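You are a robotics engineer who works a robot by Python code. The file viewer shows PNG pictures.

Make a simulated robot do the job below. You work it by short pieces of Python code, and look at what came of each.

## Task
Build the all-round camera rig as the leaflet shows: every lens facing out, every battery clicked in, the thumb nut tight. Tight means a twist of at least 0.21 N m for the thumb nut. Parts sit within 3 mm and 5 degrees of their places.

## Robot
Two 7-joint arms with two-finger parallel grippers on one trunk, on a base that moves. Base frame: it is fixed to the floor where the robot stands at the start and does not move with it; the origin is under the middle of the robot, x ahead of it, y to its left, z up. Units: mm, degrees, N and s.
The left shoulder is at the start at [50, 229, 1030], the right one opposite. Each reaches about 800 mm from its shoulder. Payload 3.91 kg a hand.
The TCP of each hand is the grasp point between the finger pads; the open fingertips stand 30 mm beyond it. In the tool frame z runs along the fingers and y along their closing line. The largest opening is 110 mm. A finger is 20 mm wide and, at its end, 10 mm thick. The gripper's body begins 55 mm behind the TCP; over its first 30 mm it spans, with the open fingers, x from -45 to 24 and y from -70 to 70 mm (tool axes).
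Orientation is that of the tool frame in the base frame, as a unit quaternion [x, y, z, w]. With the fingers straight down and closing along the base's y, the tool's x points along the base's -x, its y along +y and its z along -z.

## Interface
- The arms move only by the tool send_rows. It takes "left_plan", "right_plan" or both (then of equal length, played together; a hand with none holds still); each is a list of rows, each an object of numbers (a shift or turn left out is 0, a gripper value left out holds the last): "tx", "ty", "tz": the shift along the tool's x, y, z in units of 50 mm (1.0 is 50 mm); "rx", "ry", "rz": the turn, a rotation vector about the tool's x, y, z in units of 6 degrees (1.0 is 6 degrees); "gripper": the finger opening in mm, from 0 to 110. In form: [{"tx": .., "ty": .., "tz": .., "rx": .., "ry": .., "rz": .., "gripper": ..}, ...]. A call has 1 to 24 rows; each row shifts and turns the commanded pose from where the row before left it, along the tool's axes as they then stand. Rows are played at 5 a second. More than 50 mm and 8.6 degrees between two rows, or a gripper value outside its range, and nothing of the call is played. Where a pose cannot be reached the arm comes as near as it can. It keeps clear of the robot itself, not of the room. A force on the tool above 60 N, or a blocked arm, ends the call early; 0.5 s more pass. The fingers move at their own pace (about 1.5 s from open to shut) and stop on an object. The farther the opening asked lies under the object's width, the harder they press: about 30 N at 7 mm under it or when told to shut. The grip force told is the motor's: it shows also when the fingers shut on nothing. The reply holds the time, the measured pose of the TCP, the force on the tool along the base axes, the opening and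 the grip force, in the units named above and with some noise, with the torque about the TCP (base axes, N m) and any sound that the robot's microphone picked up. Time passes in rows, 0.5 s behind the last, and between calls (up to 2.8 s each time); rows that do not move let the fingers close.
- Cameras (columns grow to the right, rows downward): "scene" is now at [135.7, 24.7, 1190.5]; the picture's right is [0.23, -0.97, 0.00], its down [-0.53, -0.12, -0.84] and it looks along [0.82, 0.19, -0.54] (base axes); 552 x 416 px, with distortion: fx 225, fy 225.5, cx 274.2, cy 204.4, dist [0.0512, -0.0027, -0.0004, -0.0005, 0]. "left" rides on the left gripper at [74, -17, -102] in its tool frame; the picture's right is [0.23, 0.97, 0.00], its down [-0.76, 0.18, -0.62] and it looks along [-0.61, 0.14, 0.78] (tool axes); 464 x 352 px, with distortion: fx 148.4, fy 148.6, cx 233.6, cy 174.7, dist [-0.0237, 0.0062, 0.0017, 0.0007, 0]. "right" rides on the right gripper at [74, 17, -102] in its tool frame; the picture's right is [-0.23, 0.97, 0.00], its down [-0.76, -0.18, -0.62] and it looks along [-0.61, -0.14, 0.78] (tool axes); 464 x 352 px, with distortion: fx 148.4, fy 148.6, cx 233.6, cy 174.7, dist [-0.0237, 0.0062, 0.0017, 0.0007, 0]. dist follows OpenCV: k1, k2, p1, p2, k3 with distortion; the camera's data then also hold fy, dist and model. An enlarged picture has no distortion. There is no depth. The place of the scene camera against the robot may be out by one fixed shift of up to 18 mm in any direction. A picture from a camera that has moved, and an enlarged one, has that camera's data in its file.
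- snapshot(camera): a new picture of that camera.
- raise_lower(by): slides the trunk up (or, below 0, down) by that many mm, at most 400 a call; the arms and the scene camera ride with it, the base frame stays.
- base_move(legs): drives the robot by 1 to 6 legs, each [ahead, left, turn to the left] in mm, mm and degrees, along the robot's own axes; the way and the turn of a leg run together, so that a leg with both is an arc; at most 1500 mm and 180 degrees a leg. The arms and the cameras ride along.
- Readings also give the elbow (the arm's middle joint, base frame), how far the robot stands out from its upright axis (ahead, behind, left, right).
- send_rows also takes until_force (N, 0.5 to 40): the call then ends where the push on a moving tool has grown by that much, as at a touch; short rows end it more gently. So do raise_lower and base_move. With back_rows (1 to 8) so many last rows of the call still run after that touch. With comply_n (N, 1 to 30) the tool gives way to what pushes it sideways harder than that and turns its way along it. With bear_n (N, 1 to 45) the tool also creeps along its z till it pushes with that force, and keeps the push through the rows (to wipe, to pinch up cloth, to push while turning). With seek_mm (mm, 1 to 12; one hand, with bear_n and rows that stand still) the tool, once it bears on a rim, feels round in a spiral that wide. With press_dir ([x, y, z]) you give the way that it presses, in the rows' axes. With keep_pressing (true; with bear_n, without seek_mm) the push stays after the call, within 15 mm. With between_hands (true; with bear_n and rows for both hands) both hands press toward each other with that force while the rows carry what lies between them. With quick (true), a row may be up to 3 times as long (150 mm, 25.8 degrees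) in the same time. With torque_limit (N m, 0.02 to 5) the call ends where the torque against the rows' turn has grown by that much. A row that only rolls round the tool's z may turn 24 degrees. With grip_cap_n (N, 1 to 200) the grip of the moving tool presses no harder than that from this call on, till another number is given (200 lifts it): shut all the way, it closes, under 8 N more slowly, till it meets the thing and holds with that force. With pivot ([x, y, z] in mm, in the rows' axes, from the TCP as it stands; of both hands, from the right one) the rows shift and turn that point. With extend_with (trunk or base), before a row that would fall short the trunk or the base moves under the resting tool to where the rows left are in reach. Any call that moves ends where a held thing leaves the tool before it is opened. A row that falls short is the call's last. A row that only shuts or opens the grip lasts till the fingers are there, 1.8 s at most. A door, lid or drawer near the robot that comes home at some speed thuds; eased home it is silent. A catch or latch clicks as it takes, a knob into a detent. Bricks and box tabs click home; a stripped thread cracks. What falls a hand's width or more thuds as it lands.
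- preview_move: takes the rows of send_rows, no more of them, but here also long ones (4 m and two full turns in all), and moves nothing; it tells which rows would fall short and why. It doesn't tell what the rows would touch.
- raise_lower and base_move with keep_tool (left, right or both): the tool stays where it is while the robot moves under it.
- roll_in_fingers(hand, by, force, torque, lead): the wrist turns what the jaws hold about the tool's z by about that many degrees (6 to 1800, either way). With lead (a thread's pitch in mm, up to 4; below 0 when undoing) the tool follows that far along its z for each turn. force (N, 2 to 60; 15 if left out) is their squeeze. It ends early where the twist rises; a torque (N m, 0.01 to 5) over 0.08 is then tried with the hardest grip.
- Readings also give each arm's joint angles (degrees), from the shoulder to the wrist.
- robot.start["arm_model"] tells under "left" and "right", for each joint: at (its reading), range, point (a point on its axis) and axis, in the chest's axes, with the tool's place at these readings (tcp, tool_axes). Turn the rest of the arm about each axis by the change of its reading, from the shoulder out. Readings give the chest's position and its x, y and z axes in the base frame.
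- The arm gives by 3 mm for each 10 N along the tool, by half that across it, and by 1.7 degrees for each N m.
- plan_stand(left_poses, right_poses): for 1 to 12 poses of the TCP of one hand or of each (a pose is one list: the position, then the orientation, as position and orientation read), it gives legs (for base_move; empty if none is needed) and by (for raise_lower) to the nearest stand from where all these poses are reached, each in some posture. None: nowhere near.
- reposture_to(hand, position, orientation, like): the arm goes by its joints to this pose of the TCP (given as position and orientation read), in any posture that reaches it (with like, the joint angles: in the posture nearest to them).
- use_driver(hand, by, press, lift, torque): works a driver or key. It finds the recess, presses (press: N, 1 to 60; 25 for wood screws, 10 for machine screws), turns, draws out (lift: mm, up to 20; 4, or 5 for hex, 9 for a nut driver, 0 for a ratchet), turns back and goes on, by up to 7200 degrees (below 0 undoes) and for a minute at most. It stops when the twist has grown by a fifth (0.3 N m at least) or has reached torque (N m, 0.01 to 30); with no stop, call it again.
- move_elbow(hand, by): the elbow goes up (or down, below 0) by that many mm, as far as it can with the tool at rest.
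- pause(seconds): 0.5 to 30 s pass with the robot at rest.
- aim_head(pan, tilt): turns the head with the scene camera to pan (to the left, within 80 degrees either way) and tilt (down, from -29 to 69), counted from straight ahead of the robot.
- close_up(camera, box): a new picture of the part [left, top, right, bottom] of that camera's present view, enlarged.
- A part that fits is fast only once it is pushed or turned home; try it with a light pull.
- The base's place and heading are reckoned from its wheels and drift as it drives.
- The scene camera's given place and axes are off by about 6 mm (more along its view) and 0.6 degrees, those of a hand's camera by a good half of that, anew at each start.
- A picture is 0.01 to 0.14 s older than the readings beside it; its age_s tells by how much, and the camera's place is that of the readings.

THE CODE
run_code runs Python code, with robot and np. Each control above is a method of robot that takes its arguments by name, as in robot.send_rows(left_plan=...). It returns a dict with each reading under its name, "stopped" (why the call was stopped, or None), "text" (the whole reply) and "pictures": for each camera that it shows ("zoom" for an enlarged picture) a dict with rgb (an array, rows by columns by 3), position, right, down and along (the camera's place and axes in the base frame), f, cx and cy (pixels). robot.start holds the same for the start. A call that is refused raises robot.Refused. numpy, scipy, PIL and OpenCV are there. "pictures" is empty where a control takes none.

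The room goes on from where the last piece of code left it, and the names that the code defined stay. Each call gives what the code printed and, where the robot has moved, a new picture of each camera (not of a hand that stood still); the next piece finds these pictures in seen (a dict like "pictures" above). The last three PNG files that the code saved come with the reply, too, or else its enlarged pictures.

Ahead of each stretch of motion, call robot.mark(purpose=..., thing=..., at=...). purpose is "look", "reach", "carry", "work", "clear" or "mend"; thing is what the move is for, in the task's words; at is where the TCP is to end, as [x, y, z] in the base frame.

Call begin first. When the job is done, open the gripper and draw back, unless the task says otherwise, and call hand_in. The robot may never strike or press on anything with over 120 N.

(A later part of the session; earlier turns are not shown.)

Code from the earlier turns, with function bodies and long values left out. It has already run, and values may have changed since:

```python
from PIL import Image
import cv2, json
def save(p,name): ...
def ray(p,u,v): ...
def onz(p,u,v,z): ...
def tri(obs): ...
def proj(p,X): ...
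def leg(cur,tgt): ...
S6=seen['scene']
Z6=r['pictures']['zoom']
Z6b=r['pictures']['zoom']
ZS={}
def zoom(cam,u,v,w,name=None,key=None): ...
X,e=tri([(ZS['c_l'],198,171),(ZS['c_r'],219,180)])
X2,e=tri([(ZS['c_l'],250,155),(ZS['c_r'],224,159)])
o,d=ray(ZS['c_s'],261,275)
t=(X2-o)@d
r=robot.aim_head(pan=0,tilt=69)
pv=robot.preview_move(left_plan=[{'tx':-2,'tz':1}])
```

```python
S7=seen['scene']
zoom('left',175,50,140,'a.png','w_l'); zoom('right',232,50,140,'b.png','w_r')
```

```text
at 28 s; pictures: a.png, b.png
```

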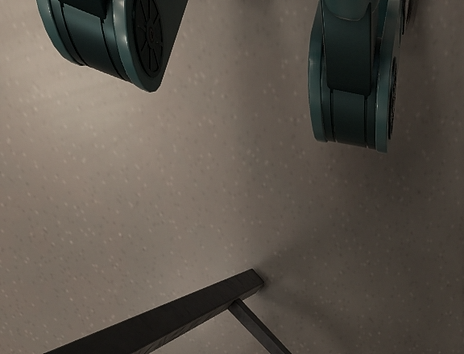

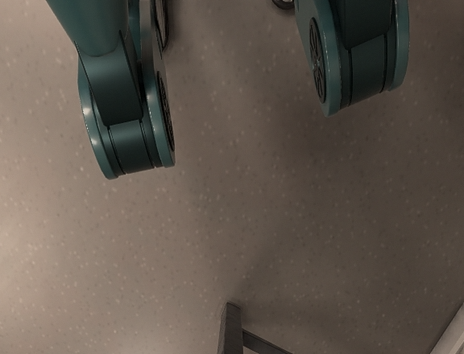

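```python
from scipy.spatial.transform import Rotation as Rot
def to_robot(X,pose):
    th=np.radians(pose[2]); d=np.array(X[:2])-np.array(pose[:2])
    return np.array([np.cos(th)*d[0]+np.sin(th)*d[1],-np.sin(th)*d[0]+np.cos(th)*d[1],X[2]])
pose=[-43.0,1254.5,-42.9]
for a,b in [((350,147),(365,100)),((110,78),(140,172)),((386,152),(404,80)),((72,62),(110,178))]:
    X,e=tri([(ZS['w_l'],*a),(ZS['w_r'],*b)]); print(to_robot(X,pose).round(),e)
X,e=tri([(ZS['w_l'],257,278),(ZS['w_r'],233,305)]); print('leg foot',X.round(),e)
SOFF=np.array([4.5,-5,5.3])
def sh(p,off): 
    q=dict(p); q['position']=np.array(p['position'])+off; return q
z=sh(ZS['cam4_s'],SOFF); c=sh(ZS['chg_s'],SOFF); s6=sh(S6,SOFF)
ZT=855.5
def height(p,Xb,u,v):
    o,d=ray(p,u,v); t=((np.array(Xb[:2])-o[:2])@d[:2])/(d[:2]@d[:2]); return (o+t*d)
b=[onz(z,*q,ZT) for q in [(204,310),(264,346),(314,326)]]
print(np.round(b,1), np.linalg.norm(b[0]-b[1]),np.linalg.norm(b[2]-b[1]))
top=height(z,b[1],265,220); print(top)
t=[onz(z,*q,top[2]) for q in [(204,188),(265,220),(318,204),(256,173)]]; print(np.round(t,1))
print('charger',[onz(c,*q,ZT).round(1) for q in [(101,279),(181,333),(441,194)]])
cb=onz(c,181,333,ZT); ct=height(c,cb,181,292); print(ct)
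print([onz(c,*q,ct[2]).round(1) for q in [(101,243),(181,292),(445,157),(194,268),(214,258),(147,241),(266,231),(333,198),(394,167)]])
bb=onz(c,194,268,ct[2]); print('cap',height(c,bb,194,228),height(c,bb,194,211))
print('rail',[onz(s6,*q,ZT).round() for q in [(226,206),(300,180)]],[onz(z,*q,ZT).round() for q in [(0,282),(204,213),(551,95)]])
print('leaf2 foot',onz(z,415,233,ZT).round(),onz(c,497,168,ZT).round(),'leaf1 foot',onz(c,469,238,ZT).round(), onz(s6,416,254,ZT).round())
```

```text
[216. 143. 399.] [1.4, 1.4]
[ 219. -159.  392.] [0.1, 0.1]
[210. 191. 402.] [0.9, 0.9]
[ 216. -201.  394.] [0.3, 0.3]
leg foot [239. 869. -28.] [2.3, 2.3]
[[667.3 812.1 855.5]
 [626.  807.9 855.5]
 [630.3 779.7 855.5]] 41.511621312057144 28.52761514529868
[626.40814905 808.50638867 913.00454559]
[[667.1 812.5 913. ]
 [626.4 808.5 913. ]
 [628.7 781.  913. ]
 [669.7 784.9 913. ]]
charger [array([514.3, 886.3, 855.5]), array([461.6, 879.1, 855.5]), array([490.2, 696.3, 855.5])]
[462.11315645 879.79331746 876.76740989]
[array([512.1, 888. , 876.8]), array([462.1, 879.8, 876.8]), array([490.9, 696.8, 876.8]), array([474.2, 864.2, 876.8]), array([476.1, 851.9, 876.8]), array([502.9, 869.4, 876.8]), array([482. , 818. , 876.8]), array([488.9, 772. , 876.8]), array([496.4, 725.9, 876.8])]
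cap [474.77945611 864.95941152 897.18874439] [475.02717991 865.28061987 905.67145537]
rail [array([713., 974., 856.]), array([771., 632., 856.])] [array([738., 876., 856.]), array([756., 758., 856.]), array([796., 502., 856.])]
leaf2 foot [685. 684. 856.] [495. 651. 856.] leaf1 foot [453. 715. 856.] [266. 678. 856.]
at 28 s; pictures: none, as the robot has not moved
```

```python
C0=np.array([189.7,884.5]); TA=np.radians(10.0)
ua=np.array([np.cos(TA),np.sin(TA)]); ub=np.array([np.sin(TA),-np.cos(TA)])
def ab(X): d=np.array(X[:2])-C0; return np.r_[d@ua,d@ub,X[2] if len(X)>2 else 0].round(1)
def onb(p,u,v,b):
    o,d=ray(p,u,v); t=(b-(o[:2]-C0)@ub)/(d[:2]@ub); return o+t*d
zb=sh(Z6b,SOFF)
print('leaf1 top',ab(onb(zb,383,54,215)),ab(onb(zb,466,339,215)),ab(onb(zb,350,247,225)))
print('leaf2',ab(onz(zb,318,237,ZT)),ab(onz(zb,227,186,ZT)),ab(onb(zb,253,30,283)))
sb=onz(z,292,243,ZT); print('sleeve',sb,ab(sb),height(z,sb,295,97))
print('cam4',ab([648,796.7,913]),'bat',[ab(q) for q in [(489.6,860.6),(497.3,814.5),(504.3,768.4),(511.7,722.3)]])
print('rail',ab([756,758]),'robot',ab([-43,1254.5]))
AM=robot.start['arm_model']
def fk(hand,q):
    m=AM[hand]; R=np.eye(3); t=np.zeros(3); pts=[]
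    for i in range(7):
        p=np.array(m['point'][i]); a=np.array(m['axis'][i]); a=a/np.linalg.norm(a)
        pts.append(R@p+t)
        Ri=Rot.from_rotvec(a*np.radians(q[i]-m['at'][i])).as_matrix()
        t=t+R@(p-Ri@p); R=R@Ri
    return R@np.array(m['tcp'])+t, R@np.array(m['tool_axes']).T, np.array(pts)
for h in('left','right'):
    p,R,pts=fk(h,AM[h]['at']); print(p,R.round(2),pts.round())
    p,R,pts=fk(h,[0,0,0,2,0,0,0]); print(p.round(),R.round(2),pts.round())
```

```text
leaf1 top [ 189.5  215.  1123.3] [ 38.1 215.  853.8] [186.5 225.  897. ]
leaf2 [264.9 287.3 855.5] [475.6 327.6 855.5] [ 411.3  283.  1121.9]
sleeve [705.35507936 740.64252316 855.5       ] [482.8 231.2 855.5] [705.68507928 741.12262051 927.6957594 ]
cam4 [436.1 166.  913. ] bat [array([291.2,  75.6,   0. ]), array([290.8, 122.4,   0. ]), array([289.7, 169. ,   0. ]), array([288.9, 215.7,   0. ])]
rail [535.7 222.9   0. ] robot [-164.9 -404.8    0. ]
[317.6 268.9 111.2] [[-1.  0. -0.]
 [ 0.  1. -0.]
 [ 0. -0. -1.]] [[ 50. 165.   0.]
 [ 50. 229.   0.]
 [ 59. 298.  61.]
 [ 95. 450. 213.]
 [170. 401. 252.]
 [318. 269. 301.]
 [318. 269. 246.]]
[  67.  229. -800.] [[-1.   -0.    0.03]
 [ 0.    1.    0.  ]
 [-0.03  0.   -1.  ]] [[  50.  165.    0.]
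 [  50.  229.    0.]
 [  50.  229.  -93.]
 [  70.  229. -310.]
 [  53.  229. -407.]
 [  60.  229. -610.]
 [  62.  229. -665.]]
[348.5 -52.6 111.1] [[-1.  0.  0.]
 [ 0.  1.  0.]
 [ 0.  0. -1.]] [[  50. -165.    0.]
 [  50. -229.    0.]
 [ 124. -260.   46.]
 [ 300. -316.  163.]
 [ 326. -236.  214.]
 [ 348.  -53.  301.]
 [ 348.  -53.  246.]]
[  67. -229. -800.] [[-1.    0.    0.03]
 [ 0.    1.    0.  ]
 [-0.03  0.   -1.  ]] [[  50. -165.    0.]
 [  50. -229.    0.]
 [  50. -229.  -93.]
 [  70. -229. -310.]
 [  53. -229. -407.]
 [  60. -229. -610.]
 [  62. -229. -665.]]
at 28 s; pictures: none, as the robot has not moved
```

```python
from scipy.optimize import least_squares
def toolR(yaw,tilt=0.):
    # yaw: azimuth (deg) the fingers lean toward (= tool -x); tilt from straight down
    return Rot.from_euler('z',yaw,degrees=True).as_matrix()@Rot.from_euler('y',-tilt,degrees=True).as_matrix()@np.diag([-1.,1,-1])
def chestT(pose,zc):
    return Rot.from_euler('z',pose[2],degrees=True).as_matrix(), np.array([pose[0],pose[1],zc],float)
def ik(hand,p,R,q0,elb=None,we=0.02,wq=0.02):
    lo,hi=np.array(AM[hand]['range']).T
    q0=np.clip(q0,lo+3,hi-3)
    def f(q):
        pp,RR,pts=fk(hand,q)
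        r=[pp-p,Rot.from_matrix(RR@R.T).as_rotvec()*300,wq*(q-q0)]
        if elb is not None: r.append(we*(pts[3]-elb))
        return np.concatenate(r)
    s=least_squares(f,q0,bounds=(lo+2,hi-2),max_nfev=60)
    return s.x,np.linalg.norm(s.fun[:6])
def ikw(hand,P,R,pose,zc,q0,elb=None,**k):
    Rc,tc=chestT(pose,zc)
    return ik(hand,Rc.T@(np.array(P)-tc),Rc.T@R,np.array(q0,float),elb,**k)
def W(a,b,z): return np.r_[C0+a*ua+b*ub,z]
def abz(P): P=np.atleast_2d(P); d=P[:,:2]-C0; return np.c_[d@ua,d@ub,P[:,2]]
def boxpts(lo,hi,n=4):
    g=np.stack(np.meshgrid(*[np.linspace(l,h,n) for l,h in zip(lo,hi)]),-1).reshape(-1,3); return g
def handpts(hand,op=70):
    s=-1 if hand=='left' else 1
    return np.vstack([boxpts([-45,-72,-135],[24,72,-55]),boxpts([24,17*s-35,-135],[100,17*s+35,-80],3),boxpts([-10,op/2,-55],[10,op/2+12,30],3),boxpts([-10,-op/2-12,-55],[10,-op/2,30],3)])
def segd(P,A,B):
    A=np.array(A,float);B=np.array(B,float); t=np.clip((P-A)@(B-A)/((B-A)@(B-A)),0,1); return np.linalg.norm(P-A-t[:,None]*(B-A),axis=1)
def envd(P):
    Q=abz(P); az=Q[:,[0,2]]; out={}
    out['wall']=545-Q[:,0]
    for n,b0,b1,segs in [('leaf1',213,650,[((38,855),(190,1125)),((190,1125),(215,855))]),('leaf2',283,680,[((265,855),(411,1125)),((411,1125),(450,855))])]:
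        d=np.min([segd(az,*s) for s in segs],0); db=np.maximum(np.maximum(b0-Q[:,1],Q[:,1]-b1),0); out[n]=np.hypot(d,db)
    return out
def clear(hand,q,pose,zc,op=70):
    Rc,tc=chestT(pose,zc); p,R,pts=fk(hand,q)
    Pw=Rc@p+tc; Rw=Rc@R; J=pts@Rc.T+tc
    H=handpts(hand,op)@Rw.T+Pw
    S=np.vstack([np.linspace(J[1],J[3],5),np.linspace(J[3],J[5],6)]); rad=np.array([80,60,55,60,68,68,55,50,50,50,58])
    eh=envd(H); ea=envd(S)
    return {k:(round(eh[k].min()),round((ea[k]-rad).min())) for k in eh}, abz(J[3])[0].round()
print(toolR(0,30).round(2))
for az in (25,35,45,55):
  for tilt in (30,40,50):
    R=toolR(-80+az,tilt); P=W(483,231,915)-R[:,2]*15
    e=envd(handpts('right',55)@R.T+P); print(az,tilt,{k:round(v.min()) for k,v in e.items()})
```

```text
[[-0.87  0.    0.5 ]
 [ 0.    1.    0.  ]
 [-0.5   0.   -0.87]]
25 30 {'wall': -5, 'leaf1': 182, 'leaf2': 20}
25 40 {'wall': 1, 'leaf1': 177, 'leaf2': 23}
25 50 {'wall': 7, 'leaf1': 174, 'leaf2': 23}
35 30 {'wall': 1, 'leaf1': 171, 'leaf2': 8}
35 40 {'wall': 9, 'leaf1': 161, 'leaf2': 22}
35 50 {'wall': 17, 'leaf1': 154, 'leaf2': 24}
45 30 {'wall': 8, 'leaf1': 165, 'leaf2': 6}
45 40 {'wall': 19, 'leaf1': 151, 'leaf2': 10}
45 50 {'wall': 21, 'leaf1': 139, 'leaf2': 24}
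55 30 {'wall': 17, 'leaf1': 150, 'leaf2': 3}
55 40 {'wall': 25, 'leaf1': 142, 'leaf2': 4}
55 50 {'wall': 25, 'leaf1': 132, 'leaf2': 11}
at 28 s; pictures: none, as the robot has not moved
```

```python
def stand(a,b,phi): P=W(a,b,0); return [P[0],P[1],-80+phi]
qL0=np.array(AM['left']['at']); qR0=np.array(AM['right']['at'])
rng=np.random.default_rng(0)
def family(hand,P,R,pose,zc,n=40):
    lo,hi=np.array(AM[hand]['range']).T; out=[]
    for i in range(n):
        q,e=ikw(hand,P,R,pose,zc,rng.uniform(lo,hi),wq=0.002)
        if e<0.5: out.append(q)
    return out
pose=stand(120,-315,20); zc=1230; print(pose)
Rl=toolR(-84.4,0); Pl=W(436,166,925)
fam=family('left',Pl,Rl,pose,zc)
for q in sorted(fam,key=lambda q:q[2]): print(q.round(),*clear('left',q,pose,zc))
Rr=toolR(-35,50); Pr=W(483,231,912)-Rr[:,2]*15
fam=family('right',Pr,Rr,pose,zc)
print()
for q in sorted(fam,key=lambda q:q[2]): print(q.round(),*clear('right',q,pose,zc,55))
```

```text
[np.float64(253.17775439638189), np.float64(1215.552223518877), -60]
[  98.   15. -131.   67.  -64.   59. -163.] {'wall': (35, -39), 'leaf1': (157, 190), 'leaf2': (74, 61)} [ 516.  -84. 1261.]
[ 80.  22. -95.  67.  85. -78.  21.] {'wall': (35, -67), 'leaf1': (157, 191), 'leaf2': (74, 61)} [ 544. -108. 1177.]
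[  79.   22.  -93.   67.  -97.   80. -159.] {'wall': (35, -67), 'leaf1': (157, 190), 'leaf2': (74, 61)} [ 544. -109. 1172.]
[ 76.  22. -88.  67.  79. -82.  20.] {'wall': (35, -66), 'leaf1': (157, 191), 'leaf2': (74, 61)} [ 543. -111. 1160.]
[  74.   22.  -85.   67. -103.   84. -160.] {'wall': (35, -65), 'leaf1': (157, 190), 'leaf2': (74, 61)} [ 542. -113. 1152.]
[ 67.  21. -72.  67.  67. -90.  18.] {'wall': (35, -56), 'leaf1': (157, 191), 'leaf2': (74, 61)} [ 533. -118. 1121.]
[ 67.  21. -71.  67.  66. -91.  18.] {'wall': (35, -55), 'leaf1': (157, 191), 'leaf2': (74, 61)} [ 532. -119. 1119.]
[ 66.  20. -69.  67.  65. -91.  17.] {'wall': (35, -54), 'leaf1': (157, 191), 'leaf2': (74, 61)} [ 531. -119. 1116.]
[ 62.  18. -60.  67.  57. -96.  15.] {'wall': (35, -43), 'leaf1': (157, 191), 'leaf2': (74, 61)} [ 520. -122. 1096.]
[ 61.  18. -60.  67.  57. -96.  15.] {'wall': (35, -42), 'leaf1': (157, 191), 'leaf2': (74, 61)} [ 519. -122. 1094.]
[ 60.  18. -58.  67.  56. -97.  14.] {'wall': (35, -40), 'leaf1': (157, 191), 'leaf2': (74, 61)} [ 517. -123. 1091.]
[  50.    7.  -32.   67.   30. -107.    3.] {'wall': (35, 15), 'leaf1': (157, 191), 'leaf2': (74, 61)} [ 462. -125. 1042.]
[ 45. -21.  14.  67. 154. 108. 152.] {'wall': (35, 51), 'leaf1': (157, 190), 'leaf2': (74, 61)} [ 327. -103. 1038.]

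[  85.  -17. -131.   46. -126.   28.  -99.] {'wall': (21, 115), 'leaf1': (139, 91), 'leaf2': (24, 105)} [ 120.   46. 1190.]
[  78.  -13. -113.   46. -136.   34. -109.] {'wall': (21, 115), 'leaf1': (139, 85), 'leaf2': (24, 105)} [ 103.   53. 1159.]
[  77.  -13. -112.   46. -137.   35. -110.] {'wall': (21, 115), 'leaf1': (139, 84), 'leaf2': (24, 105)} [ 101.   53. 1156.]
[  77.  -12. -111.   46.   42.  -35.   69.] {'wall': (21, 115), 'leaf1': (139, 84), 'leaf2': (24, 105)} [ 101.   53. 1155.]
[  76.  -12. -110.   46.   42.  -35.   69.] {'wall': (21, 115), 'leaf1': (139, 84), 'leaf2': (24, 105)} [ 100.   53. 1153.]
[  75.  -12. -106.   46. -140.   36. -114.] {'wall': (21, 115), 'leaf1': (139, 84), 'leaf2': (24, 105)} [  97.   52. 1145.]
[  74.  -12. -105.   46. -141.   37. -114.] {'wall': (21, 115), 'leaf1': (139, 84), 'leaf2': (24, 105)} [  96.   52. 1143.]
[  72.  -11. -101.   46.   37.  -38.   63.] {'wall': (21, 115), 'leaf1': (139, 85), 'leaf2': (24, 105)} [  94.   51. 1135.]
[ 70. -11. -97.  46.  34. -39.  61.] {'wall': (21, 115), 'leaf1': (139, 86), 'leaf2': (24, 105)} [  92.   49. 1127.]
[ 68. -11. -92.  46.  31. -40.  58.] {'wall': (21, 115), 'leaf1': (139, 88), 'leaf2': (24, 105)} [  90.   46. 1117.]
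[ 61. -11. -76.  46.  22. -43.  48.] {'wall': (21, 115), 'leaf1': (139, 93), 'leaf2': (24, 105)} [  88.   32. 1089.]
[ 61. -12. -76.  46.  21. -44.  48.] {'wall': (21, 115), 'leaf1': (139, 93), 'leaf2': (24, 105)} [  88.   31. 1088.]
[ 60. -12. -74.  46.  20. -44.  47.] {'wall': (21, 115), 'leaf1': (139, 94), 'leaf2': (24, 105)} [  88.   29. 1085.]
[ 47. -20. -40.  46.  -2. -46.  24.] {'wall': (21, 115), 'leaf1': (139, 116), 'leaf2': (24, 105)} [ 108.  -25. 1044.]
[ 46. -21. -39.  46.  -3. -46.  24.] {'wall': (21, 115), 'leaf1': (139, 117), 'leaf2': (24, 105)} [ 109.  -27. 1044.]
[ 46. -21. -38.  46.  -3. -46.  23.] {'wall': (21, 115), 'leaf1': (139, 117), 'leaf2': (24, 105)} [ 110.  -28. 1043.]
[ 46. -21. -38.  46.  -3. -46.  23.] {'wall': (21, 115), 'leaf1': (139, 118), 'leaf2': (24, 105)} [ 111.  -29. 1043.]
[ 46. -21. -38.  46.  -3. -46.  23.] {'wall': (21, 115), 'leaf1': (139, 118), 'leaf2': (24, 105)} [ 111.  -29. 1043.]
at 28 s; pictures: none, as the robot has not moved
```

```python
pose=stand(30,-295,43); zc=1230; print(pose)
Rl=toolR(-84.4,22); Gl=W(436,168,901)-Rl[:,2]*26
Rr=toolR(-35,50); Gr=W(483,231,912)-Rr[:,2]*15
ql=np.array([60,15,-60,60,57,-70,15.]); qr=np.array([70,0,-80,60,30,-45,50.])
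for n,P in [('grasp',Gl),('hover',Gl-Rl[:,2]*90),('back',W(340,-110,1010))]:
    for q0 in (ql,np.array([80,20,-95,60,85,-60,15.])):
        q,e=ikw('left',P,Rl,pose,zc,q0); print('L',n,q.round(),round(e,1),*clear('left',q,pose,zc))
for n,P in [('grasp',Gr),('hover',Gr-Rr[:,2]*90),('back',W(260,0,1030))]:
    for q0 in (qr,np.array([50,10,-45,90,10,-60,30.])):
        q,e=ikw('right',P,Rr,pose,zc,q0); print('R',n,q.round(),round(e,1),*clear('right',q,pose,zc,55))
robot.mark(purpose='reach',thing='fourth camera and sleeve',at=[373,1235,1141])
r=robot.raise_lower(by=200,keep_tool='both'); print(r['text'])
```

```text
[np.float64(168.01802017862178), np.float64(1180.2277324686092), -37]
L grasp [ 64.   5. -65.  55.  58. -70.  -4.] 0.0 {'wall': (31, 45), 'leaf1': (165, 221), 'leaf2': (105, 140)} [ 430. -213. 1102.]
L grasp [ 78.   7. -95.  55.  84. -56.   2.] 0.0 {'wall': (31, 24), 'leaf1': (165, 221), 'leaf2': (105, 140)} [ 453. -206. 1166.]
L hover [ 68.  13. -62.  72.  61. -81.   3.] 0.0 {'wall': (28, 11), 'leaf1': (186, 248), 'leaf2': (139, 181)} [ 466. -240. 1125.]
L hover [ 87.  17. -93.  72.  85. -63.   9.] 0.0 {'wall': (28, -12), 'leaf1': (186, 248), 'leaf2': (139, 181)} [ 489. -242. 1211.]
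L back [ 53.  45. -62. 136.  60. -90.  33.] 0.0 {'wall': (128, -35), 'leaf1': (316, 370), 'leaf2': (366, 414)} [ 512. -415. 1097.]
L back [ 84.  49. -94. 136.  66. -71.  43.] 0.0 {'wall': (128, -64), 'leaf1': (316, 370), 'leaf2': (366, 414)} [ 541. -408. 1205.]
R grasp [ 64.   7. -80.  56.  19. -52.  66.] 0.0 {'wall': (21, 115), 'leaf1': (139, 47), 'leaf2': (24, 105)} [  76.  114. 1097.]
R grasp [ 49.  -1. -46.  56.  -1. -55.  45.] 0.0 {'wall': (21, 115), 'leaf1': (139, 78), 'leaf2': (24, 105)} [  77.   61. 1037.]
R hover [ 64.  17. -78.  85.  19. -71.  71.] 0.0 {'wall': (70, 164), 'leaf1': (118, 50), 'leaf2': (62, 164)} [  32.  147. 1103.]
R hover [ 43.   5. -46.  85.  -1. -75.  45.] 0.0 {'wall': (70, 164), 'leaf1': (118, 94), 'leaf2': (62, 164)} [  37.   68. 1011.]
R back [  60.   21.  -85.  135.   13. -113.   89.] 0.0 {'wall': (236, 330), 'leaf1': (172, 85), 'leaf2': (250, 293)} [   7.  148. 1083.]
R back [  24.    9.  -59.  135.  -18. -111.   49.] 0.0 {'wall': (236, 330), 'leaf1': (172, 155), 'leaf2': (250, 341)} [-32.  19. 953.]
t: 30.9
left_position: [373.2, 1236.9, 1140.8]
left_orientation: [0.366, 0.931, 0.0, 0.0]
left_wrist_force: [0.3, -0.3, -1.1]
left_ft_torque: [-0.02, -0.04, -0.01]
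left_opening: 110.1
left_finger_force: 0.1
left_joint angles: [-19.0, 120.7, 32.1, 131.0, -61.5, 78.6, -128.4]
left_elbow: [379.4, 1532.9, 1378.1]
right_position: [176.4, 978.2, 1140.2]
right_orientation: [0.365, 0.931, 0.001, -0.001]
right_wrist_force: [-0.2, -0.3, -0.3]
right_ft_torque: [0.0, -0.02, -0.01]
right_opening: 110.2
right_finger_force: 0.0
right_joint angles: [103.5, 26.8, -84.2, 115.0, -74.0, 95.4, -90.3]
right_elbow: [-39.8, 774.6, 1296.2]
trunk travel left (down, up): [-450.0, 53.0]
robot x, y, heading: [-43.0, 1254.6, -42.9]
stands out: [399.0, 295.0, 563.0, 408.0]
chest position: [-42.2, 1254.6, 1228.6]
chest axes: [[0.7336, -0.6796, 0.0001], [0.6796, 0.7336, 0.0], [-0.0001, 0.0, 1.0]]
head pan, tilt: [0.0, 68.7]
at 31 s; pictures: scene
```

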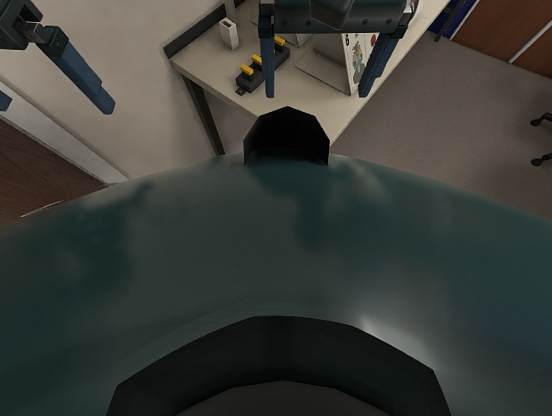

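```python
ST=r
zoom('left',175,50,140,'a.png','w_l'); zoom('right',232,50,140,'b.png','w_r')
zoom('scene',245,45,120,'c.png','hi_s')
```

```text
at 31 s; pictures: a.png, b.png, c.png
```

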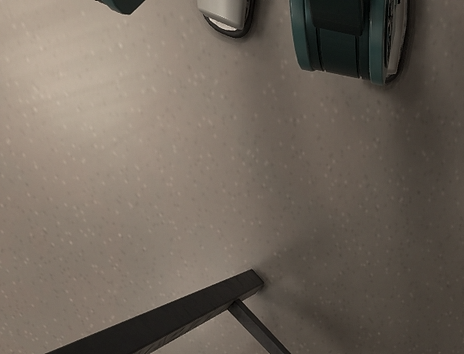

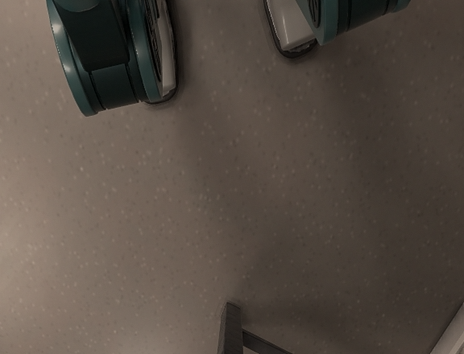

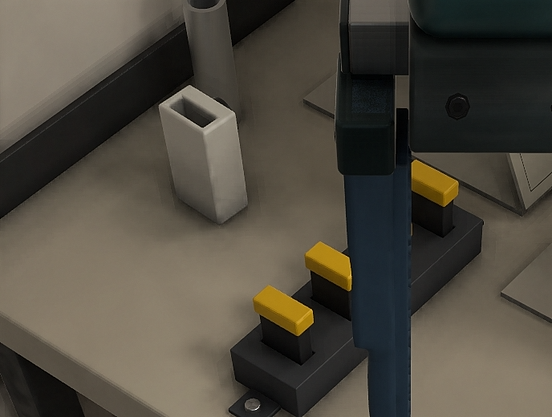

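```python
h=sh(ZS['hi_s'],SOFF)
for a,b in [((204,188),(160,104)),((265,220),(206,134)),((318,204),(235,111)),((256,173),(188,85)),((264,346),(222,225)),((295,97),(205,0))]:
    X,e=tri([(z,*a),(h,*b)]); print(X.round(1),ab(X),e)
for a,b in [((182,388),(181,292))]: pass
X,e=tri([(c,117,310),(h,251,405)]); print(X,e)
cur=[-43.0,1254.6,-42.9]
def xfer(P,R,frm,to):
    Ra,ta=chestT(frm,0); Rb,tb=chestT(to,0); M=Rb@Ra.T
    return M@(np.array(P)-ta)+tb, M@R
HL=W(400,75,1020); HR=W(200,-20,1060)
Rr0=toolR(-35,35)
for hand,P,R,q0 in [('left',HL,Rl,np.array([55,10,-45,80,45,-90,0.])),('right',HR,Rr0,np.array([50,20,-70,110,10,-100,60.]))]:
    q,e=ikw(hand,P,R,pose,zc,q0); print(hand,q.round(),round(e,1),to_robot(P,pose).round())
    for s in np.linspace(0,1,6):
        ps=np.array(cur)*(1-s)+np.array(pose)*s
        Pp,_=xfer(P,R,pose,ps); print('  ',ab(Pp),*clear(hand,q,ps,zc))
```

```text
[649.  821.7 921.5] [441.4 141.5 921.5] [1.6, 1.6]
[605.9 820.2 923.3] [398.7 135.6 923.3] [1.6, 1.6]
[613.  791.3 921. ] [400.7 165.3 921. ] [0.7, 0.7]
[646.2 799.9 924.5] [434.9 162.6 924.5] [0.3, 0.3]
[607.2 818.7 866.8] [399.7 137.3 866.8] [1.5, 1.5]
[690.9 749.8 933.8] [470.2 219.7 933.8] [1.3, 1.3]
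[467.4214013  907.93852828 874.33492194] [0.7, 0.7]
left [ 53.  12. -45.  91.  47. -98.   6.] 0.0 [ 523.   18. 1020.]
   [ 165.1    1.2 1020. ] {'wall': (296, 237), 'leaf1': (182, 233), 'leaf2': (279, 367)} [ 240. -329. 1059.]
   [ 212.4   16.3 1020. ] {'wall': (250, 197), 'leaf1': (176, 220), 'leaf2': (251, 333)} [ 280. -315. 1059.]
   [ 259.5   31.2 1020. ] {'wall': (204, 156), 'leaf1': (168, 216), 'leaf2': (227, 301)} [ 321. -302. 1059.]
   [ 306.5   46.  1020. ] {'wall': (158, 116), 'leaf1': (159, 220), 'leaf2': (208, 272)} [ 361. -288. 1059.]
   [ 353.3   60.6 1020. ] {'wall': (113, 76), 'leaf1': (163, 232), 'leaf2': (195, 248)} [ 401. -275. 1059.]
   [ 400.   75. 1020.] {'wall': (68, 37), 'leaf1': (180, 250), 'leaf2': (185, 230)} [ 440. -261. 1059.]
right [  78.   23.  -84.  142.   50. -113.  107.] 8.6 [ 317.  -63. 1060.]
   [ -24.1 -113.9 1060. ] {'wall': (501, 570), 'leaf1': (318, 343), 'leaf2': (495, 552)} [-224.   63. 1170.]
   [  20.9  -94.9 1060. ] {'wall': (457, 527), 'leaf1': (283, 295), 'leaf2': (454, 504)} [-176.   86. 1170.]
   [  65.8  -76.  1060. ] {'wall': (413, 483), 'leaf1': (250, 248), 'leaf2': (412, 456)} [-127.  109. 1170.]
   [ 110.6  -57.2 1060. ] {'wall': (369, 440), 'leaf1': (222, 200), 'leaf2': (372, 408)} [ -78.  132. 1170.]
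   [ 155.3  -38.5 1060. ] {'wall': (325, 397), 'leaf1': (200, 153), 'leaf2': (332, 361)} [ -30.  155. 1170.]
   [ 200.  -20. 1060.] {'wall': (282, 354), 'leaf1': (181, 107), 'leaf2': (295, 313)} [  19.  177. 1170.]
at 31 s; pictures: none, as the robot has not moved
```

```python
def quat(R): return [float(x) for x in Rot.from_matrix(R).as_quat()]
def rob(P,ps): Rc,tc=chestT(ps,0); return Rc@np.array(P,float)+tc
PR=rob([380,-130,1020],cur); RR=toolR(cur[2]+2,35)
qr,e=ikw('right',PR,RR,cur,1228.6,np.array([45,15,-55,115,10,-95,50.])); print(qr.round(),e)
PL,RL=xfer(HL,Rl,pose,cur)
ql,e=ikw('left',PL,RL,cur,1228.6,np.array([55,10,-45,80,45,-90,0.])); print(ql.round(),e)
for hand,q1 in (('right',qr),('left',ql)):
    q0=np.array(ST[hand+'_joint angles'])
    for s in np.linspace(0,1,9):
        q=q0*(1-s)+q1*s; p,R,pts=fk(hand,q); print(hand,(p+[0,0,1228.6]).round(),R[:,2].round(2),*clear(hand,q,cur,1228.6))
```

```text
[  33.   30.  -46.  140.   21. -113.   58.] 0.004812644253929947
[ 54.  12. -45.  91.  47. -98.   6.] 0.0021254145171160145
right [ 349.  -53. 1142.] [ 0.  0. -1.] {'wall': (457, 484), 'leaf1': (320, 357), 'leaf2': (500, 535)} [-247.   68. 1297.]
right [ 284.   34. 1150.] [-0.31  0.48 -0.82] {'wall': (440, 491), 'leaf1': (363, 350), 'leaf2': (524, 532)} [-246.   74. 1255.]
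right [ 249.   90. 1213.] [-0.45  0.81 -0.37] {'wall': (432, 501), 'leaf1': (356, 347), 'leaf2': (521, 531)} [-248.   76. 1213.]
right [ 269.  107. 1286.] [-0.3   0.94  0.12] {'wall': (405, 512), 'leaf1': (366, 346), 'leaf2': (533, 532)} [-254.   72. 1172.]
right [ 336.   89. 1322.] [0.09 0.9  0.42] {'wall': (383, 526), 'leaf1': (312, 348), 'leaf2': (489, 535)} [-264.   63. 1132.]
right [ 413.   47. 1296.] [0.55 0.74 0.38] {'wall': (377, 541), 'leaf1': (270, 352), 'leaf2': (447, 539)} [-277.   50. 1094.]
right [ 459.   -7. 1214.] [0.85 0.52 0.03] {'wall': (394, 558), 'leaf1': (235, 357), 'leaf2': (408, 545)} [-294.   33. 1060.]
right [ 447.  -67. 1108.] [ 0.85  0.28 -0.44] {'wall': (443, 576), 'leaf1': (198, 363), 'leaf2': (386, 552)} [-314.   12. 1030.]
right [ 380. -130. 1020.] [ 0.57  0.02 -0.82] {'wall': (525, 595), 'leaf1': (244, 371), 'leaf2': (430, 562)} [-336.  -12. 1005.]
left [ 318.  269. 1141.] [-0.  0. -1.] {'wall': (219, 178), 'leaf1': (454, 510), 'leaf2': (558, 596)} [ 299. -604. 1381.]
left [ 365.  230. 1178.] [ 0.21 -0.59 -0.78] {'wall': (204, 173), 'leaf1': (415, 552), 'leaf2': (515, 617)} [ 304. -653. 1322.]
left [ 430.  243. 1248.] [ 0.52 -0.81 -0.27] {'wall': (137, 136), 'leaf1': (418, 581), 'leaf2': (476, 630)} [ 306. -674. 1251.]
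left [ 494.  309. 1288.] [ 0.77 -0.61  0.19] {'wall': (86, 104), 'leaf1': (433, 582), 'leaf2': (478, 622)} [ 308. -665. 1178.]
left [ 554.  374. 1259.] [ 0.93 -0.22  0.29] {'wall': (16, 93), 'leaf1': (471, 551), 'leaf2': (465, 585)} [ 308. -628. 1113.]
left [ 607.  373. 1172.] [1.   0.01 0.03] {'wall': (14, 105), 'leaf1': (446, 487), 'leaf2': (412, 523)} [ 303. -567. 1064.]
left [ 632.  282. 1081.] [ 0.93 -0.04 -0.37] {'wall': (53, 145), 'leaf1': (330, 398), 'leaf2': (324, 447)} [ 293. -490. 1038.]
left [ 604.  142. 1027.] [ 0.66 -0.23 -0.72] {'wall': (169, 205), 'leaf1': (210, 302), 'leaf2': (261, 383)} [ 272. -407. 1037.]
left [ 523.   18. 1020.] [ 0.25 -0.28 -0.93] {'wall': (296, 237), 'leaf1': (182, 233), 'leaf2': (279, 367)} [ 240. -329. 1058.]
at 31 s; pictures: none, as the robot has not moved
```

```python
PR=rob([390,-150,1020],cur); RR=toolR(cur[2]+2,32)
qr,e=ikw('right',PR,RR,cur,1228.6,np.array([45,25,-55,125,20,-100,55.])); print(qr.round(),e)
robot.mark(purpose='reach',thing='sleeve',at=[float(x) for x in PR])
try:
    r=robot.reposture_to(hand='right',position=[float(x) for x in PR],orientation=quat(RR),like=[float(x) for x in qr]); print(r['text']); ST=r
except robot.Refused as ex: print('refused',ex)
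q0=np.array(ST['left_joint angles'])
def pathcost(qm):
    Q=np.vstack([np.linspace(q0,qm,7),np.linspace(qm,ql,7)[1:]])
    F=[fk('left',q) for q in Q]; P=np.array([f[0] for f in F])
    Rc,tc=chestT(cur,1228.6); A=abz(P@Rc.T+tc)
    return np.r_[np.diff(P,axis=0).ravel(),3*np.maximum(A[:,0]-300,0),3*np.maximum(20-P[:,1],0),3*np.maximum(330-P[:,0],0),0.8*(qm-(q0+ql)/2)]
lo,hi=np.array(AM['left']['range']).T
s=least_squares(pathcost,(q0+ql)/2,bounds=(lo+3,hi-3)); qm=s.x; print(qm.round())
for q in np.vstack([np.linspace(q0,qm,5),np.linspace(qm,ql,5)[1:]]):
    p,R,pts=fk('left',q); print((p+[0,0,1228.6]).round(),R[:,2].round(2),*clear('left',q,cur,1228.6))
```

```text
[  37.   37.  -46.  138.   31. -109.   61.] 0.0032033186985273793
t: 35.9
left_position: [373.3, 1235.3, 1140.8]
left_orientation: [0.365, 0.931, -0.001, 0.0]
left_wrist_force: [0.6, -0.5, 0.5]
left_ft_torque: [-0.03, -0.02, 0.0]
left_opening: 110.1
left_finger_force: 0.0
left_joint angles: [-19.2, 120.6, 31.9, 131.2, -61.8, 78.3, -128.2]
left_elbow: [381.7, 1532.1, 1382.5]
right_position: [141.5, 879.1, 1019.5]
right_orientation: [0.335, 0.901, -0.095, 0.257]
right_wrist_force: [0.2, 0.6, 0.2]
right_ft_torque: [0.01, 0.0, 0.0]
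right_opening: 110.2
right_finger_force: 0.0
right_joint angles: [42.2, 41.1, -52.4, 138.3, 34.5, -105.5, 66.4]
right_elbow: [-166.1, 794.6, 1055.4]
trunk travel left (down, up): [-450.0, 53.0]
robot x, y, heading: [-43.0, 1254.5, -42.9]
stands out: [415.0, 295.0, 563.0, 492.0]
chest position: [-43.3, 1255.1, 1230.2]
chest axes: [[0.7336, -0.6796, 0.0], [0.6796, 0.7336, 0.0], [0.0, 0.0, 1.0]]
head pan, tilt: [0.0, 68.8]
[ -7.  22. -23. 130. -33. -18. -61.]
[ 317.  269. 1139.] [-0. -0. -1.] {'wall': (219, 178), 'leaf1': (453, 509), 'leaf2': (558, 595)} [ 299. -604. 1381.]
[ 339.  220. 1112.] [ 0.14 -0.67 -0.73] {'wall': (220, 166), 'leaf1': (425, 544), 'leaf2': (526, 611)} [ 311. -666. 1261.]
[ 381.  190. 1118.] [ 0.44 -0.88 -0.16] {'wall': (193, 187), 'leaf1': (383, 549), 'leaf2': (474, 617)} [ 281. -683. 1130.]
[ 423.  174. 1108.] [ 0.74 -0.64  0.23] {'wall': (228, 246), 'leaf1': (356, 514), 'leaf2': (432, 593)} [ 216. -652. 1014.]
[ 445.  119. 1077.] [ 0.92 -0.34  0.2 ] {'wall': (262, 343), 'leaf1': (300, 455), 'leaf2': (392, 557)} [ 127. -583.  939.]
[ 512.  102. 1038.] [ 0.95 -0.29 -0.1 ] {'wall': (252, 317), 'leaf1': (241, 391), 'leaf2': (329, 494)} [ 160. -513.  939.]
[ 547.   65. 1006.] [ 0.84 -0.33 -0.43] {'wall': (267, 285), 'leaf1': (190, 328), 'leaf2': (271, 437)} [ 192. -444.  960.]
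[548.  31. 998.] [ 0.59 -0.36 -0.73] {'wall': (283, 257), 'leaf1': (164, 272), 'leaf2': (250, 393)} [ 220. -381. 1001.]
[ 523.   18. 1020.] [ 0.25 -0.28 -0.93] {'wall': (296, 237), 'leaf1': (182, 233), 'leaf2': (279, 367)} [ 240. -329. 1058.]
at 36 s; pictures: scene, right
```

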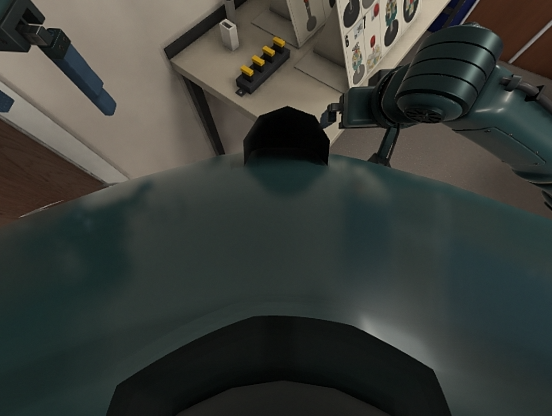

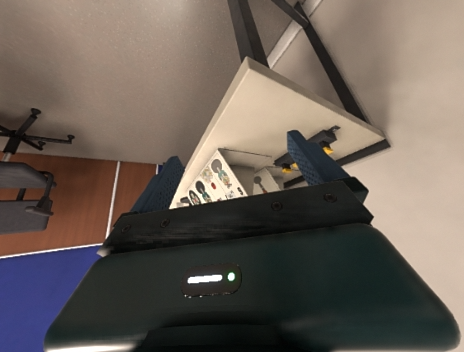

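```python
Rc,tc=chestT(cur,1230)
p,R,_=fk('left',qm)
robot.mark(purpose='reach',thing='fourth camera',at=[float(x) for x in PL])
r=robot.reposture_to(hand='left',position=[float(x) for x in Rc@p+tc],orientation=quat(Rc@R),like=[float(x) for x in qm]); print(r['stopped'],r['left_joint angles'],r['left_elbow'])
r=robot.reposture_to(hand='left',position=[float(x) for x in PL],orientation=quat(RL),like=[float(x) for x in ql]); print(r['text']); ST=r
r=robot.aim_head(pan=5,tilt=45); ST=r
```

```text
Traceback (most recent call last):
  File "code33", line 5, in <module>
    r=robot.reposture_to(hand='left',position=[float(x) for x in Rc@p+tc],orientation=quat(Rc@R),like=[float(x) for x in qm]); print(r['stopped'],r['left_joint angles'],r['left_elbow'])
Refused: it found no way there; nothing moved
at 36 s; pictures: scene
```

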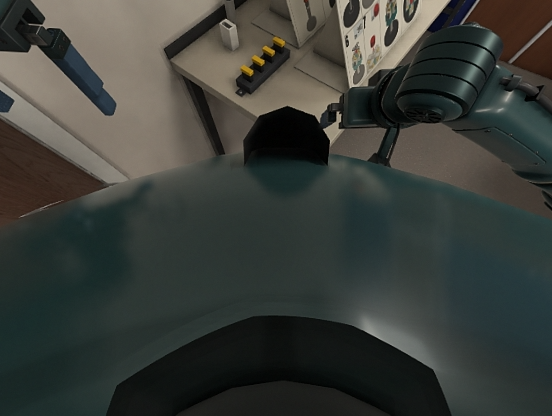

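```python
robot.mark(purpose='reach',thing='fourth camera',at=[float(x) for x in PL])
try:
    r=robot.reposture_to(hand='left',position=[float(x) for x in PL],orientation=quat(RL),like=[float(x) for x in ql]); print(r['text']); ST=r
except robot.Refused as ex: print('refused',ex)
```

```text
t: 41.1
left_position: [352.5, 911.3, 1019.3]
left_orientation: [0.695, 0.693, -0.135, 0.133]
left_wrist_force: [0.1, 0.2, 0.0]
left_ft_torque: [-0.01, -0.03, 0.0]
left_opening: 110.1
left_finger_force: 0.1
left_joint angles: [53.7, 11.6, -45.6, 91.4, 46.8, -97.6, 5.9]
left_elbow: [368.3, 1249.6, 1058.4]
right_position: [141.7, 878.9, 1019.8]
right_orientation: [0.335, 0.901, -0.096, 0.257]
right_wrist_force: [-0.2, -0.3, 0.2]
right_ft_torque: [0.01, 0.03, -0.03]
right_opening: 110.2
right_finger_force: 0.0
right_joint angles: [43.0, 41.4, -53.0, 138.3, 34.9, -105.3, 66.8]
right_elbow: [-162.8, 790.4, 1060.8]
trunk travel left (down, up): [-450.0, 53.0]
robot x, y, heading: [-43.0, 1254.5, -42.9]
stands out: [584.0, 295.0, 345.0, 493.0]
chest position: [-43.3, 1255.0, 1229.7]
chest axes: [[0.7336, -0.6796, 0.0], [0.6796, 0.7336, 0.0001], [0.0, -0.0001, 1.0]]
head pan, tilt: [0.0, 68.8]
at 41 s; pictures: scene, left
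```

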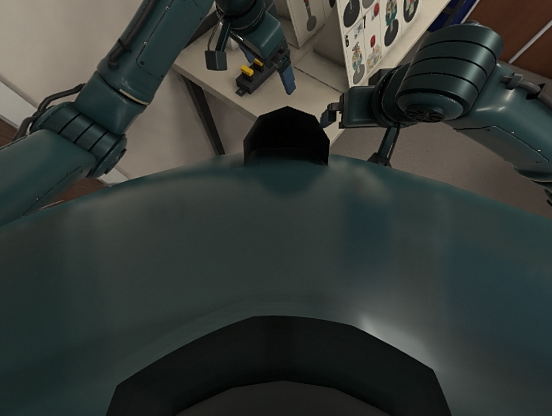

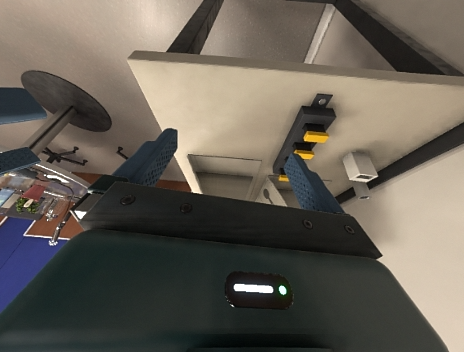

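```python
zoom('left',358,175,78,'a.png','l1'); zoom('left',310,135,120,'b.png','l1c'); zoom('right',310,160,120,'c.png','r1c')
```

```text
at 41 s; pictures: a.png, b.png, c.png
```

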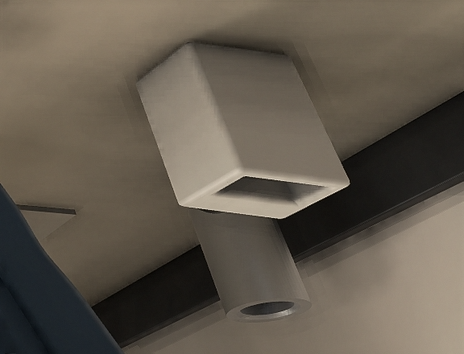

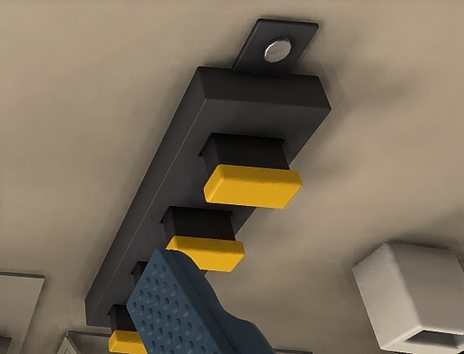

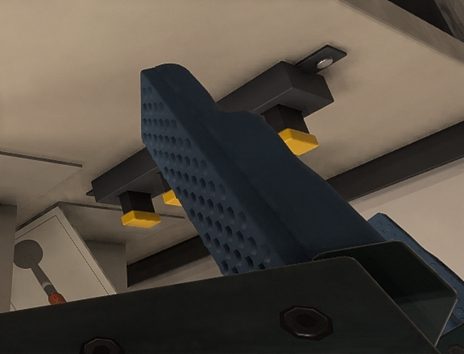

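```python
print(tri([(ZS['l1c'],277,50),(ZS['r1c'],325,63)]))
print(tri([(ZS['l1c'],277,50),(ZS['r1c'],325,63),(c,117,310),(h,251,405)]))
l1=ZS['l1']
for n,a,b,d in [('rear+a',(204,188),(160,104),(351,184)),('rear-a',(265,220),(206,134),(243,170)),('lens-a',(318,204),(235,111),(178,206)),('lens+a',(256,173),(188,85),(284,219)),('bottom',(264,346),(222,225),(189,42)),('sleeve',(295,97),(205,0),(268,309))]:
    X,e=tri([(z,*a),(h,*b),(l1,*d)]); print(n,X.round(1),ab(X),e, ab(onz(l1,*d,855.5 if n=='bottom' else 928 if n=='sleeve' else 912)))
```

```text
(array([483.72781216, 900.53947558, 859.06815274]), [3.2, 3.2])
(array([481.06069842, 900.31122916, 861.35588257]), [4.5, 2.2, 1.9, 1.8])
rear+a [651.7 823.6 919.9] [444.4 140.2 919.9] [1.8, 4.6, 6.2] [458.9 144.7 912. ]
rear-a [620.8 814.2 914.6] [412.3 144.1 914.6] [2.3, 4.7, 6.2] [419.3 142.3 912. ]
lens-a [636.9 777.6 906.6] [421.8 182.9 906.6] [3.1, 3.3, 4.8] [416.3 169.7 912. ]
lens+a [660.5 794.2 916.6] [448.  170.7 916.6] [3.2, 3.2, 6.0] [457.8 171.9 912. ]
bottom [619.7 814.1 858.5] [411.3 144.  858.5] [2.3, 4.4, 6.1] [417.7 141.7 855.5]
sleeve [714.1 738.1 922.2] [491.  235.3 922.2] [3.1, 4.6, 6.6] [482.8 217.6 928. ]
at 41 s; pictures: none, as the robot has not moved
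```

```python
pose=stand(22,-298,42)
robot.mark(purpose='reach',thing='fourth camera',at=[float(x) for x in W(392,70,1020)])
r=robot.base_move(legs=[leg(ST['robot x, y, heading'],pose)]); print(r['text'])
r=robot.aim_head(pan=0,tilt=42); ST=r
print(ab(r['left_position']),ab(r['left_elbow']),ab(r['right_position']),ab(r['right_elbow']))
```

```text
t: 43.1
left_position: [589.6, 871.9, 1019.9]
left_orientation: [0.666, 0.722, -0.13, 0.14]
left_wrist_force: [0.1, -0.5, -0.2]
left_ft_torque: [-0.01, -0.01, 0.01]
left_opening: 110.1
left_finger_force: 0.1
left_joint angles: [53.6, 11.7, -45.6, 91.5, 46.8, -97.6, 6.0]
left_elbow: [576.4, 1210.3, 1063.6]
right_position: [382.2, 821.6, 1021.0]
right_orientation: [0.298, 0.914, -0.085, 0.261]
right_wrist_force: [-0.4, -0.7, -0.1]
right_ft_torque: [0.0, -0.02, -0.03]
right_opening: 110.2
right_finger_force: 0.1
right_joint angles: [43.0, 41.4, -53.0, 138.3, 34.9, -105.3, 66.8]
right_elbow: [83.6, 711.6, 1059.5]
trunk travel left (down, up): [-450.0, 53.0]
robot x, y, heading: [166.6, 1180.9, -37.8]
stands out: [584.0, 295.0, 345.0, 493.0]
chest position: [168.1, 1179.4, 1230.6]
chest axes: [[0.7872, -0.6167, -0.0004], [0.6167, 0.7872, -0.0001], [0.0004, -0.0001, 1.0]]
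head pan, tilt: [0.0, 68.8]
[ 391.9   81.9 1020.2] [ 437.4 -253.7 1063.6] [ 178.8   95.6 1021.1] [-134.5  151.8 1059.5]
at 44 s; pictures: scene, right, left
```

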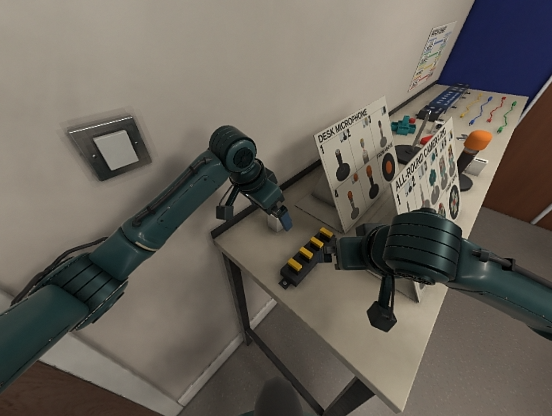

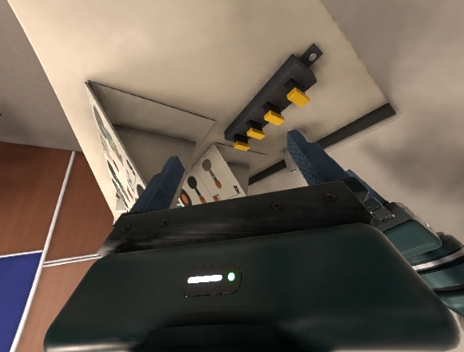

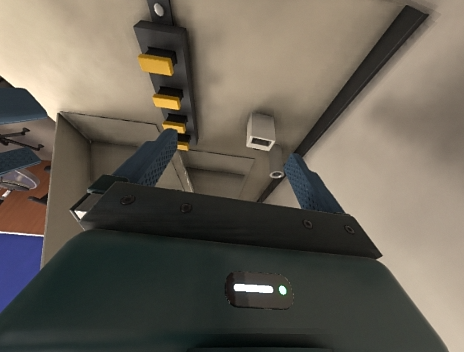

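```python
def tool(r,hand): return np.array(r[hand+'_position'],float), Rot.from_quat(r[hand+'_orientation']).as_matrix()
STS={}
def zk(cam,u,v,w,name,key):
    zz=zoom(cam,u,v,w,name,key); STS[key]=(cam,ST); return zz
zk('left',268,147,110,'a.png','l2'); zk('left',160,60,160,'b.png','l2c'); zk('right',275,98,150,'c.png','r2c')
print(ST['left_position'],ST['left_orientation'],ZS['l2']['position'],ZS['l2']['along'],ZS['l2']['right'])
```

```text
[589.9, 871.9, 1020.2] [0.666, 0.722, -0.13, 0.14] [ 564.   976.8 1085.8] [ 0.2079 -0.8419 -0.498 ] [ 0.9541  0.2869 -0.0867]
at 44 s; pictures: a.png, b.png, c.png
```

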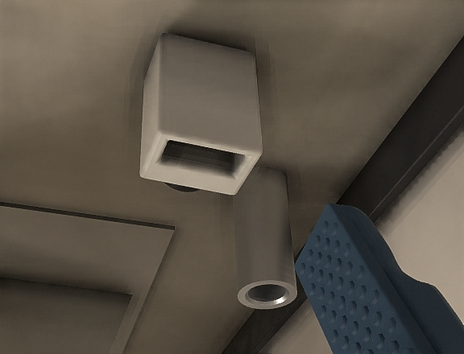

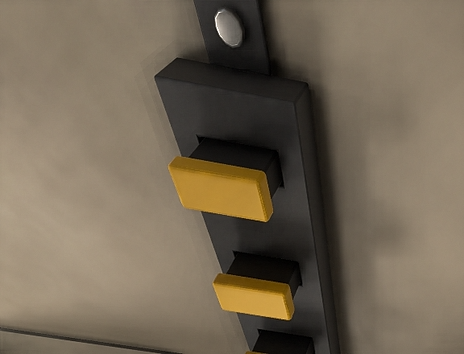

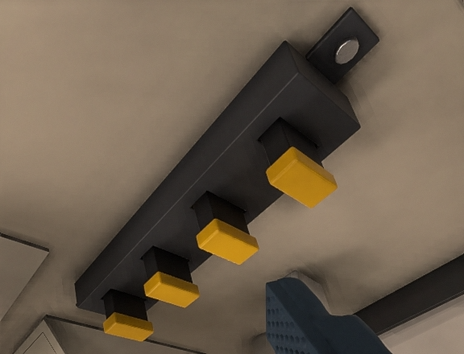

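```python
def overlay(p,segs,pts=None,scale=2,name='o.png',color=(0,255,0),crop=None,gain=1.0,rot=False):
    im=np.clip(np.asarray(p['rgb']).astype(float)*gain,0,255).astype(np.uint8)
    x0,y0=0,0
    if crop: x0,y0,x1,y1=crop; im=im[y0:y1,x0:x1]
    im=cv2.resize(im,None,fx=scale,fy=scale,interpolation=cv2.INTER_CUBIC).copy()
    def tp(uv): return ((uv-[x0,y0]+0.5)*scale-0.5)
    for s in segs:
        uv=tp(proj(p,np.array(s)))
        cv2.polylines(im,[(uv*16).astype(np.int32)],False,color,1,cv2.LINE_AA,4)
    if pts is not None:
        for uv in tp(proj(p,pts)): cv2.circle(im,tuple((uv*16).astype(int)),40,(255,0,0),1,cv2.LINE_AA,4)
    if rot: im=im[::-1,::-1]
    if name: Image.fromarray(im).save(name)
    return im
def fingersegs(r,hand):
    P,R=tool(r,hand); o=r[hand+'_opening']/2; out=[]
    for s in(1,-1):
        out.append(np.array([[10,s*o,-20],[10,s*o,30],[-10,s*o,30],[-10,s*o,-20]])@R.T+P)
        out.append(np.array([[10,s*o,30],[10,s*(o+10),30],[10,s*(o+10),10]])@R.T+P)
    return out
ims=[]
for hand,uvs in (('left',[(170,145),(298,170)]),('right',[(170,170),(298,147)])):
    row=[]
    for i,(u,v) in enumerate(uvs):
        zz=zk(hand,u,v,78,None,f'f_{hand}{i}')
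        row.append(overlay(zz,fingersegs(ST,hand),scale=2,name=None,gain=2.0,crop=(80,30,380,330)))
    Image.fromarray(np.hstack(row)).save(hand+'.png')
```

```text
at 44 s; pictures: left.png, right.png
```

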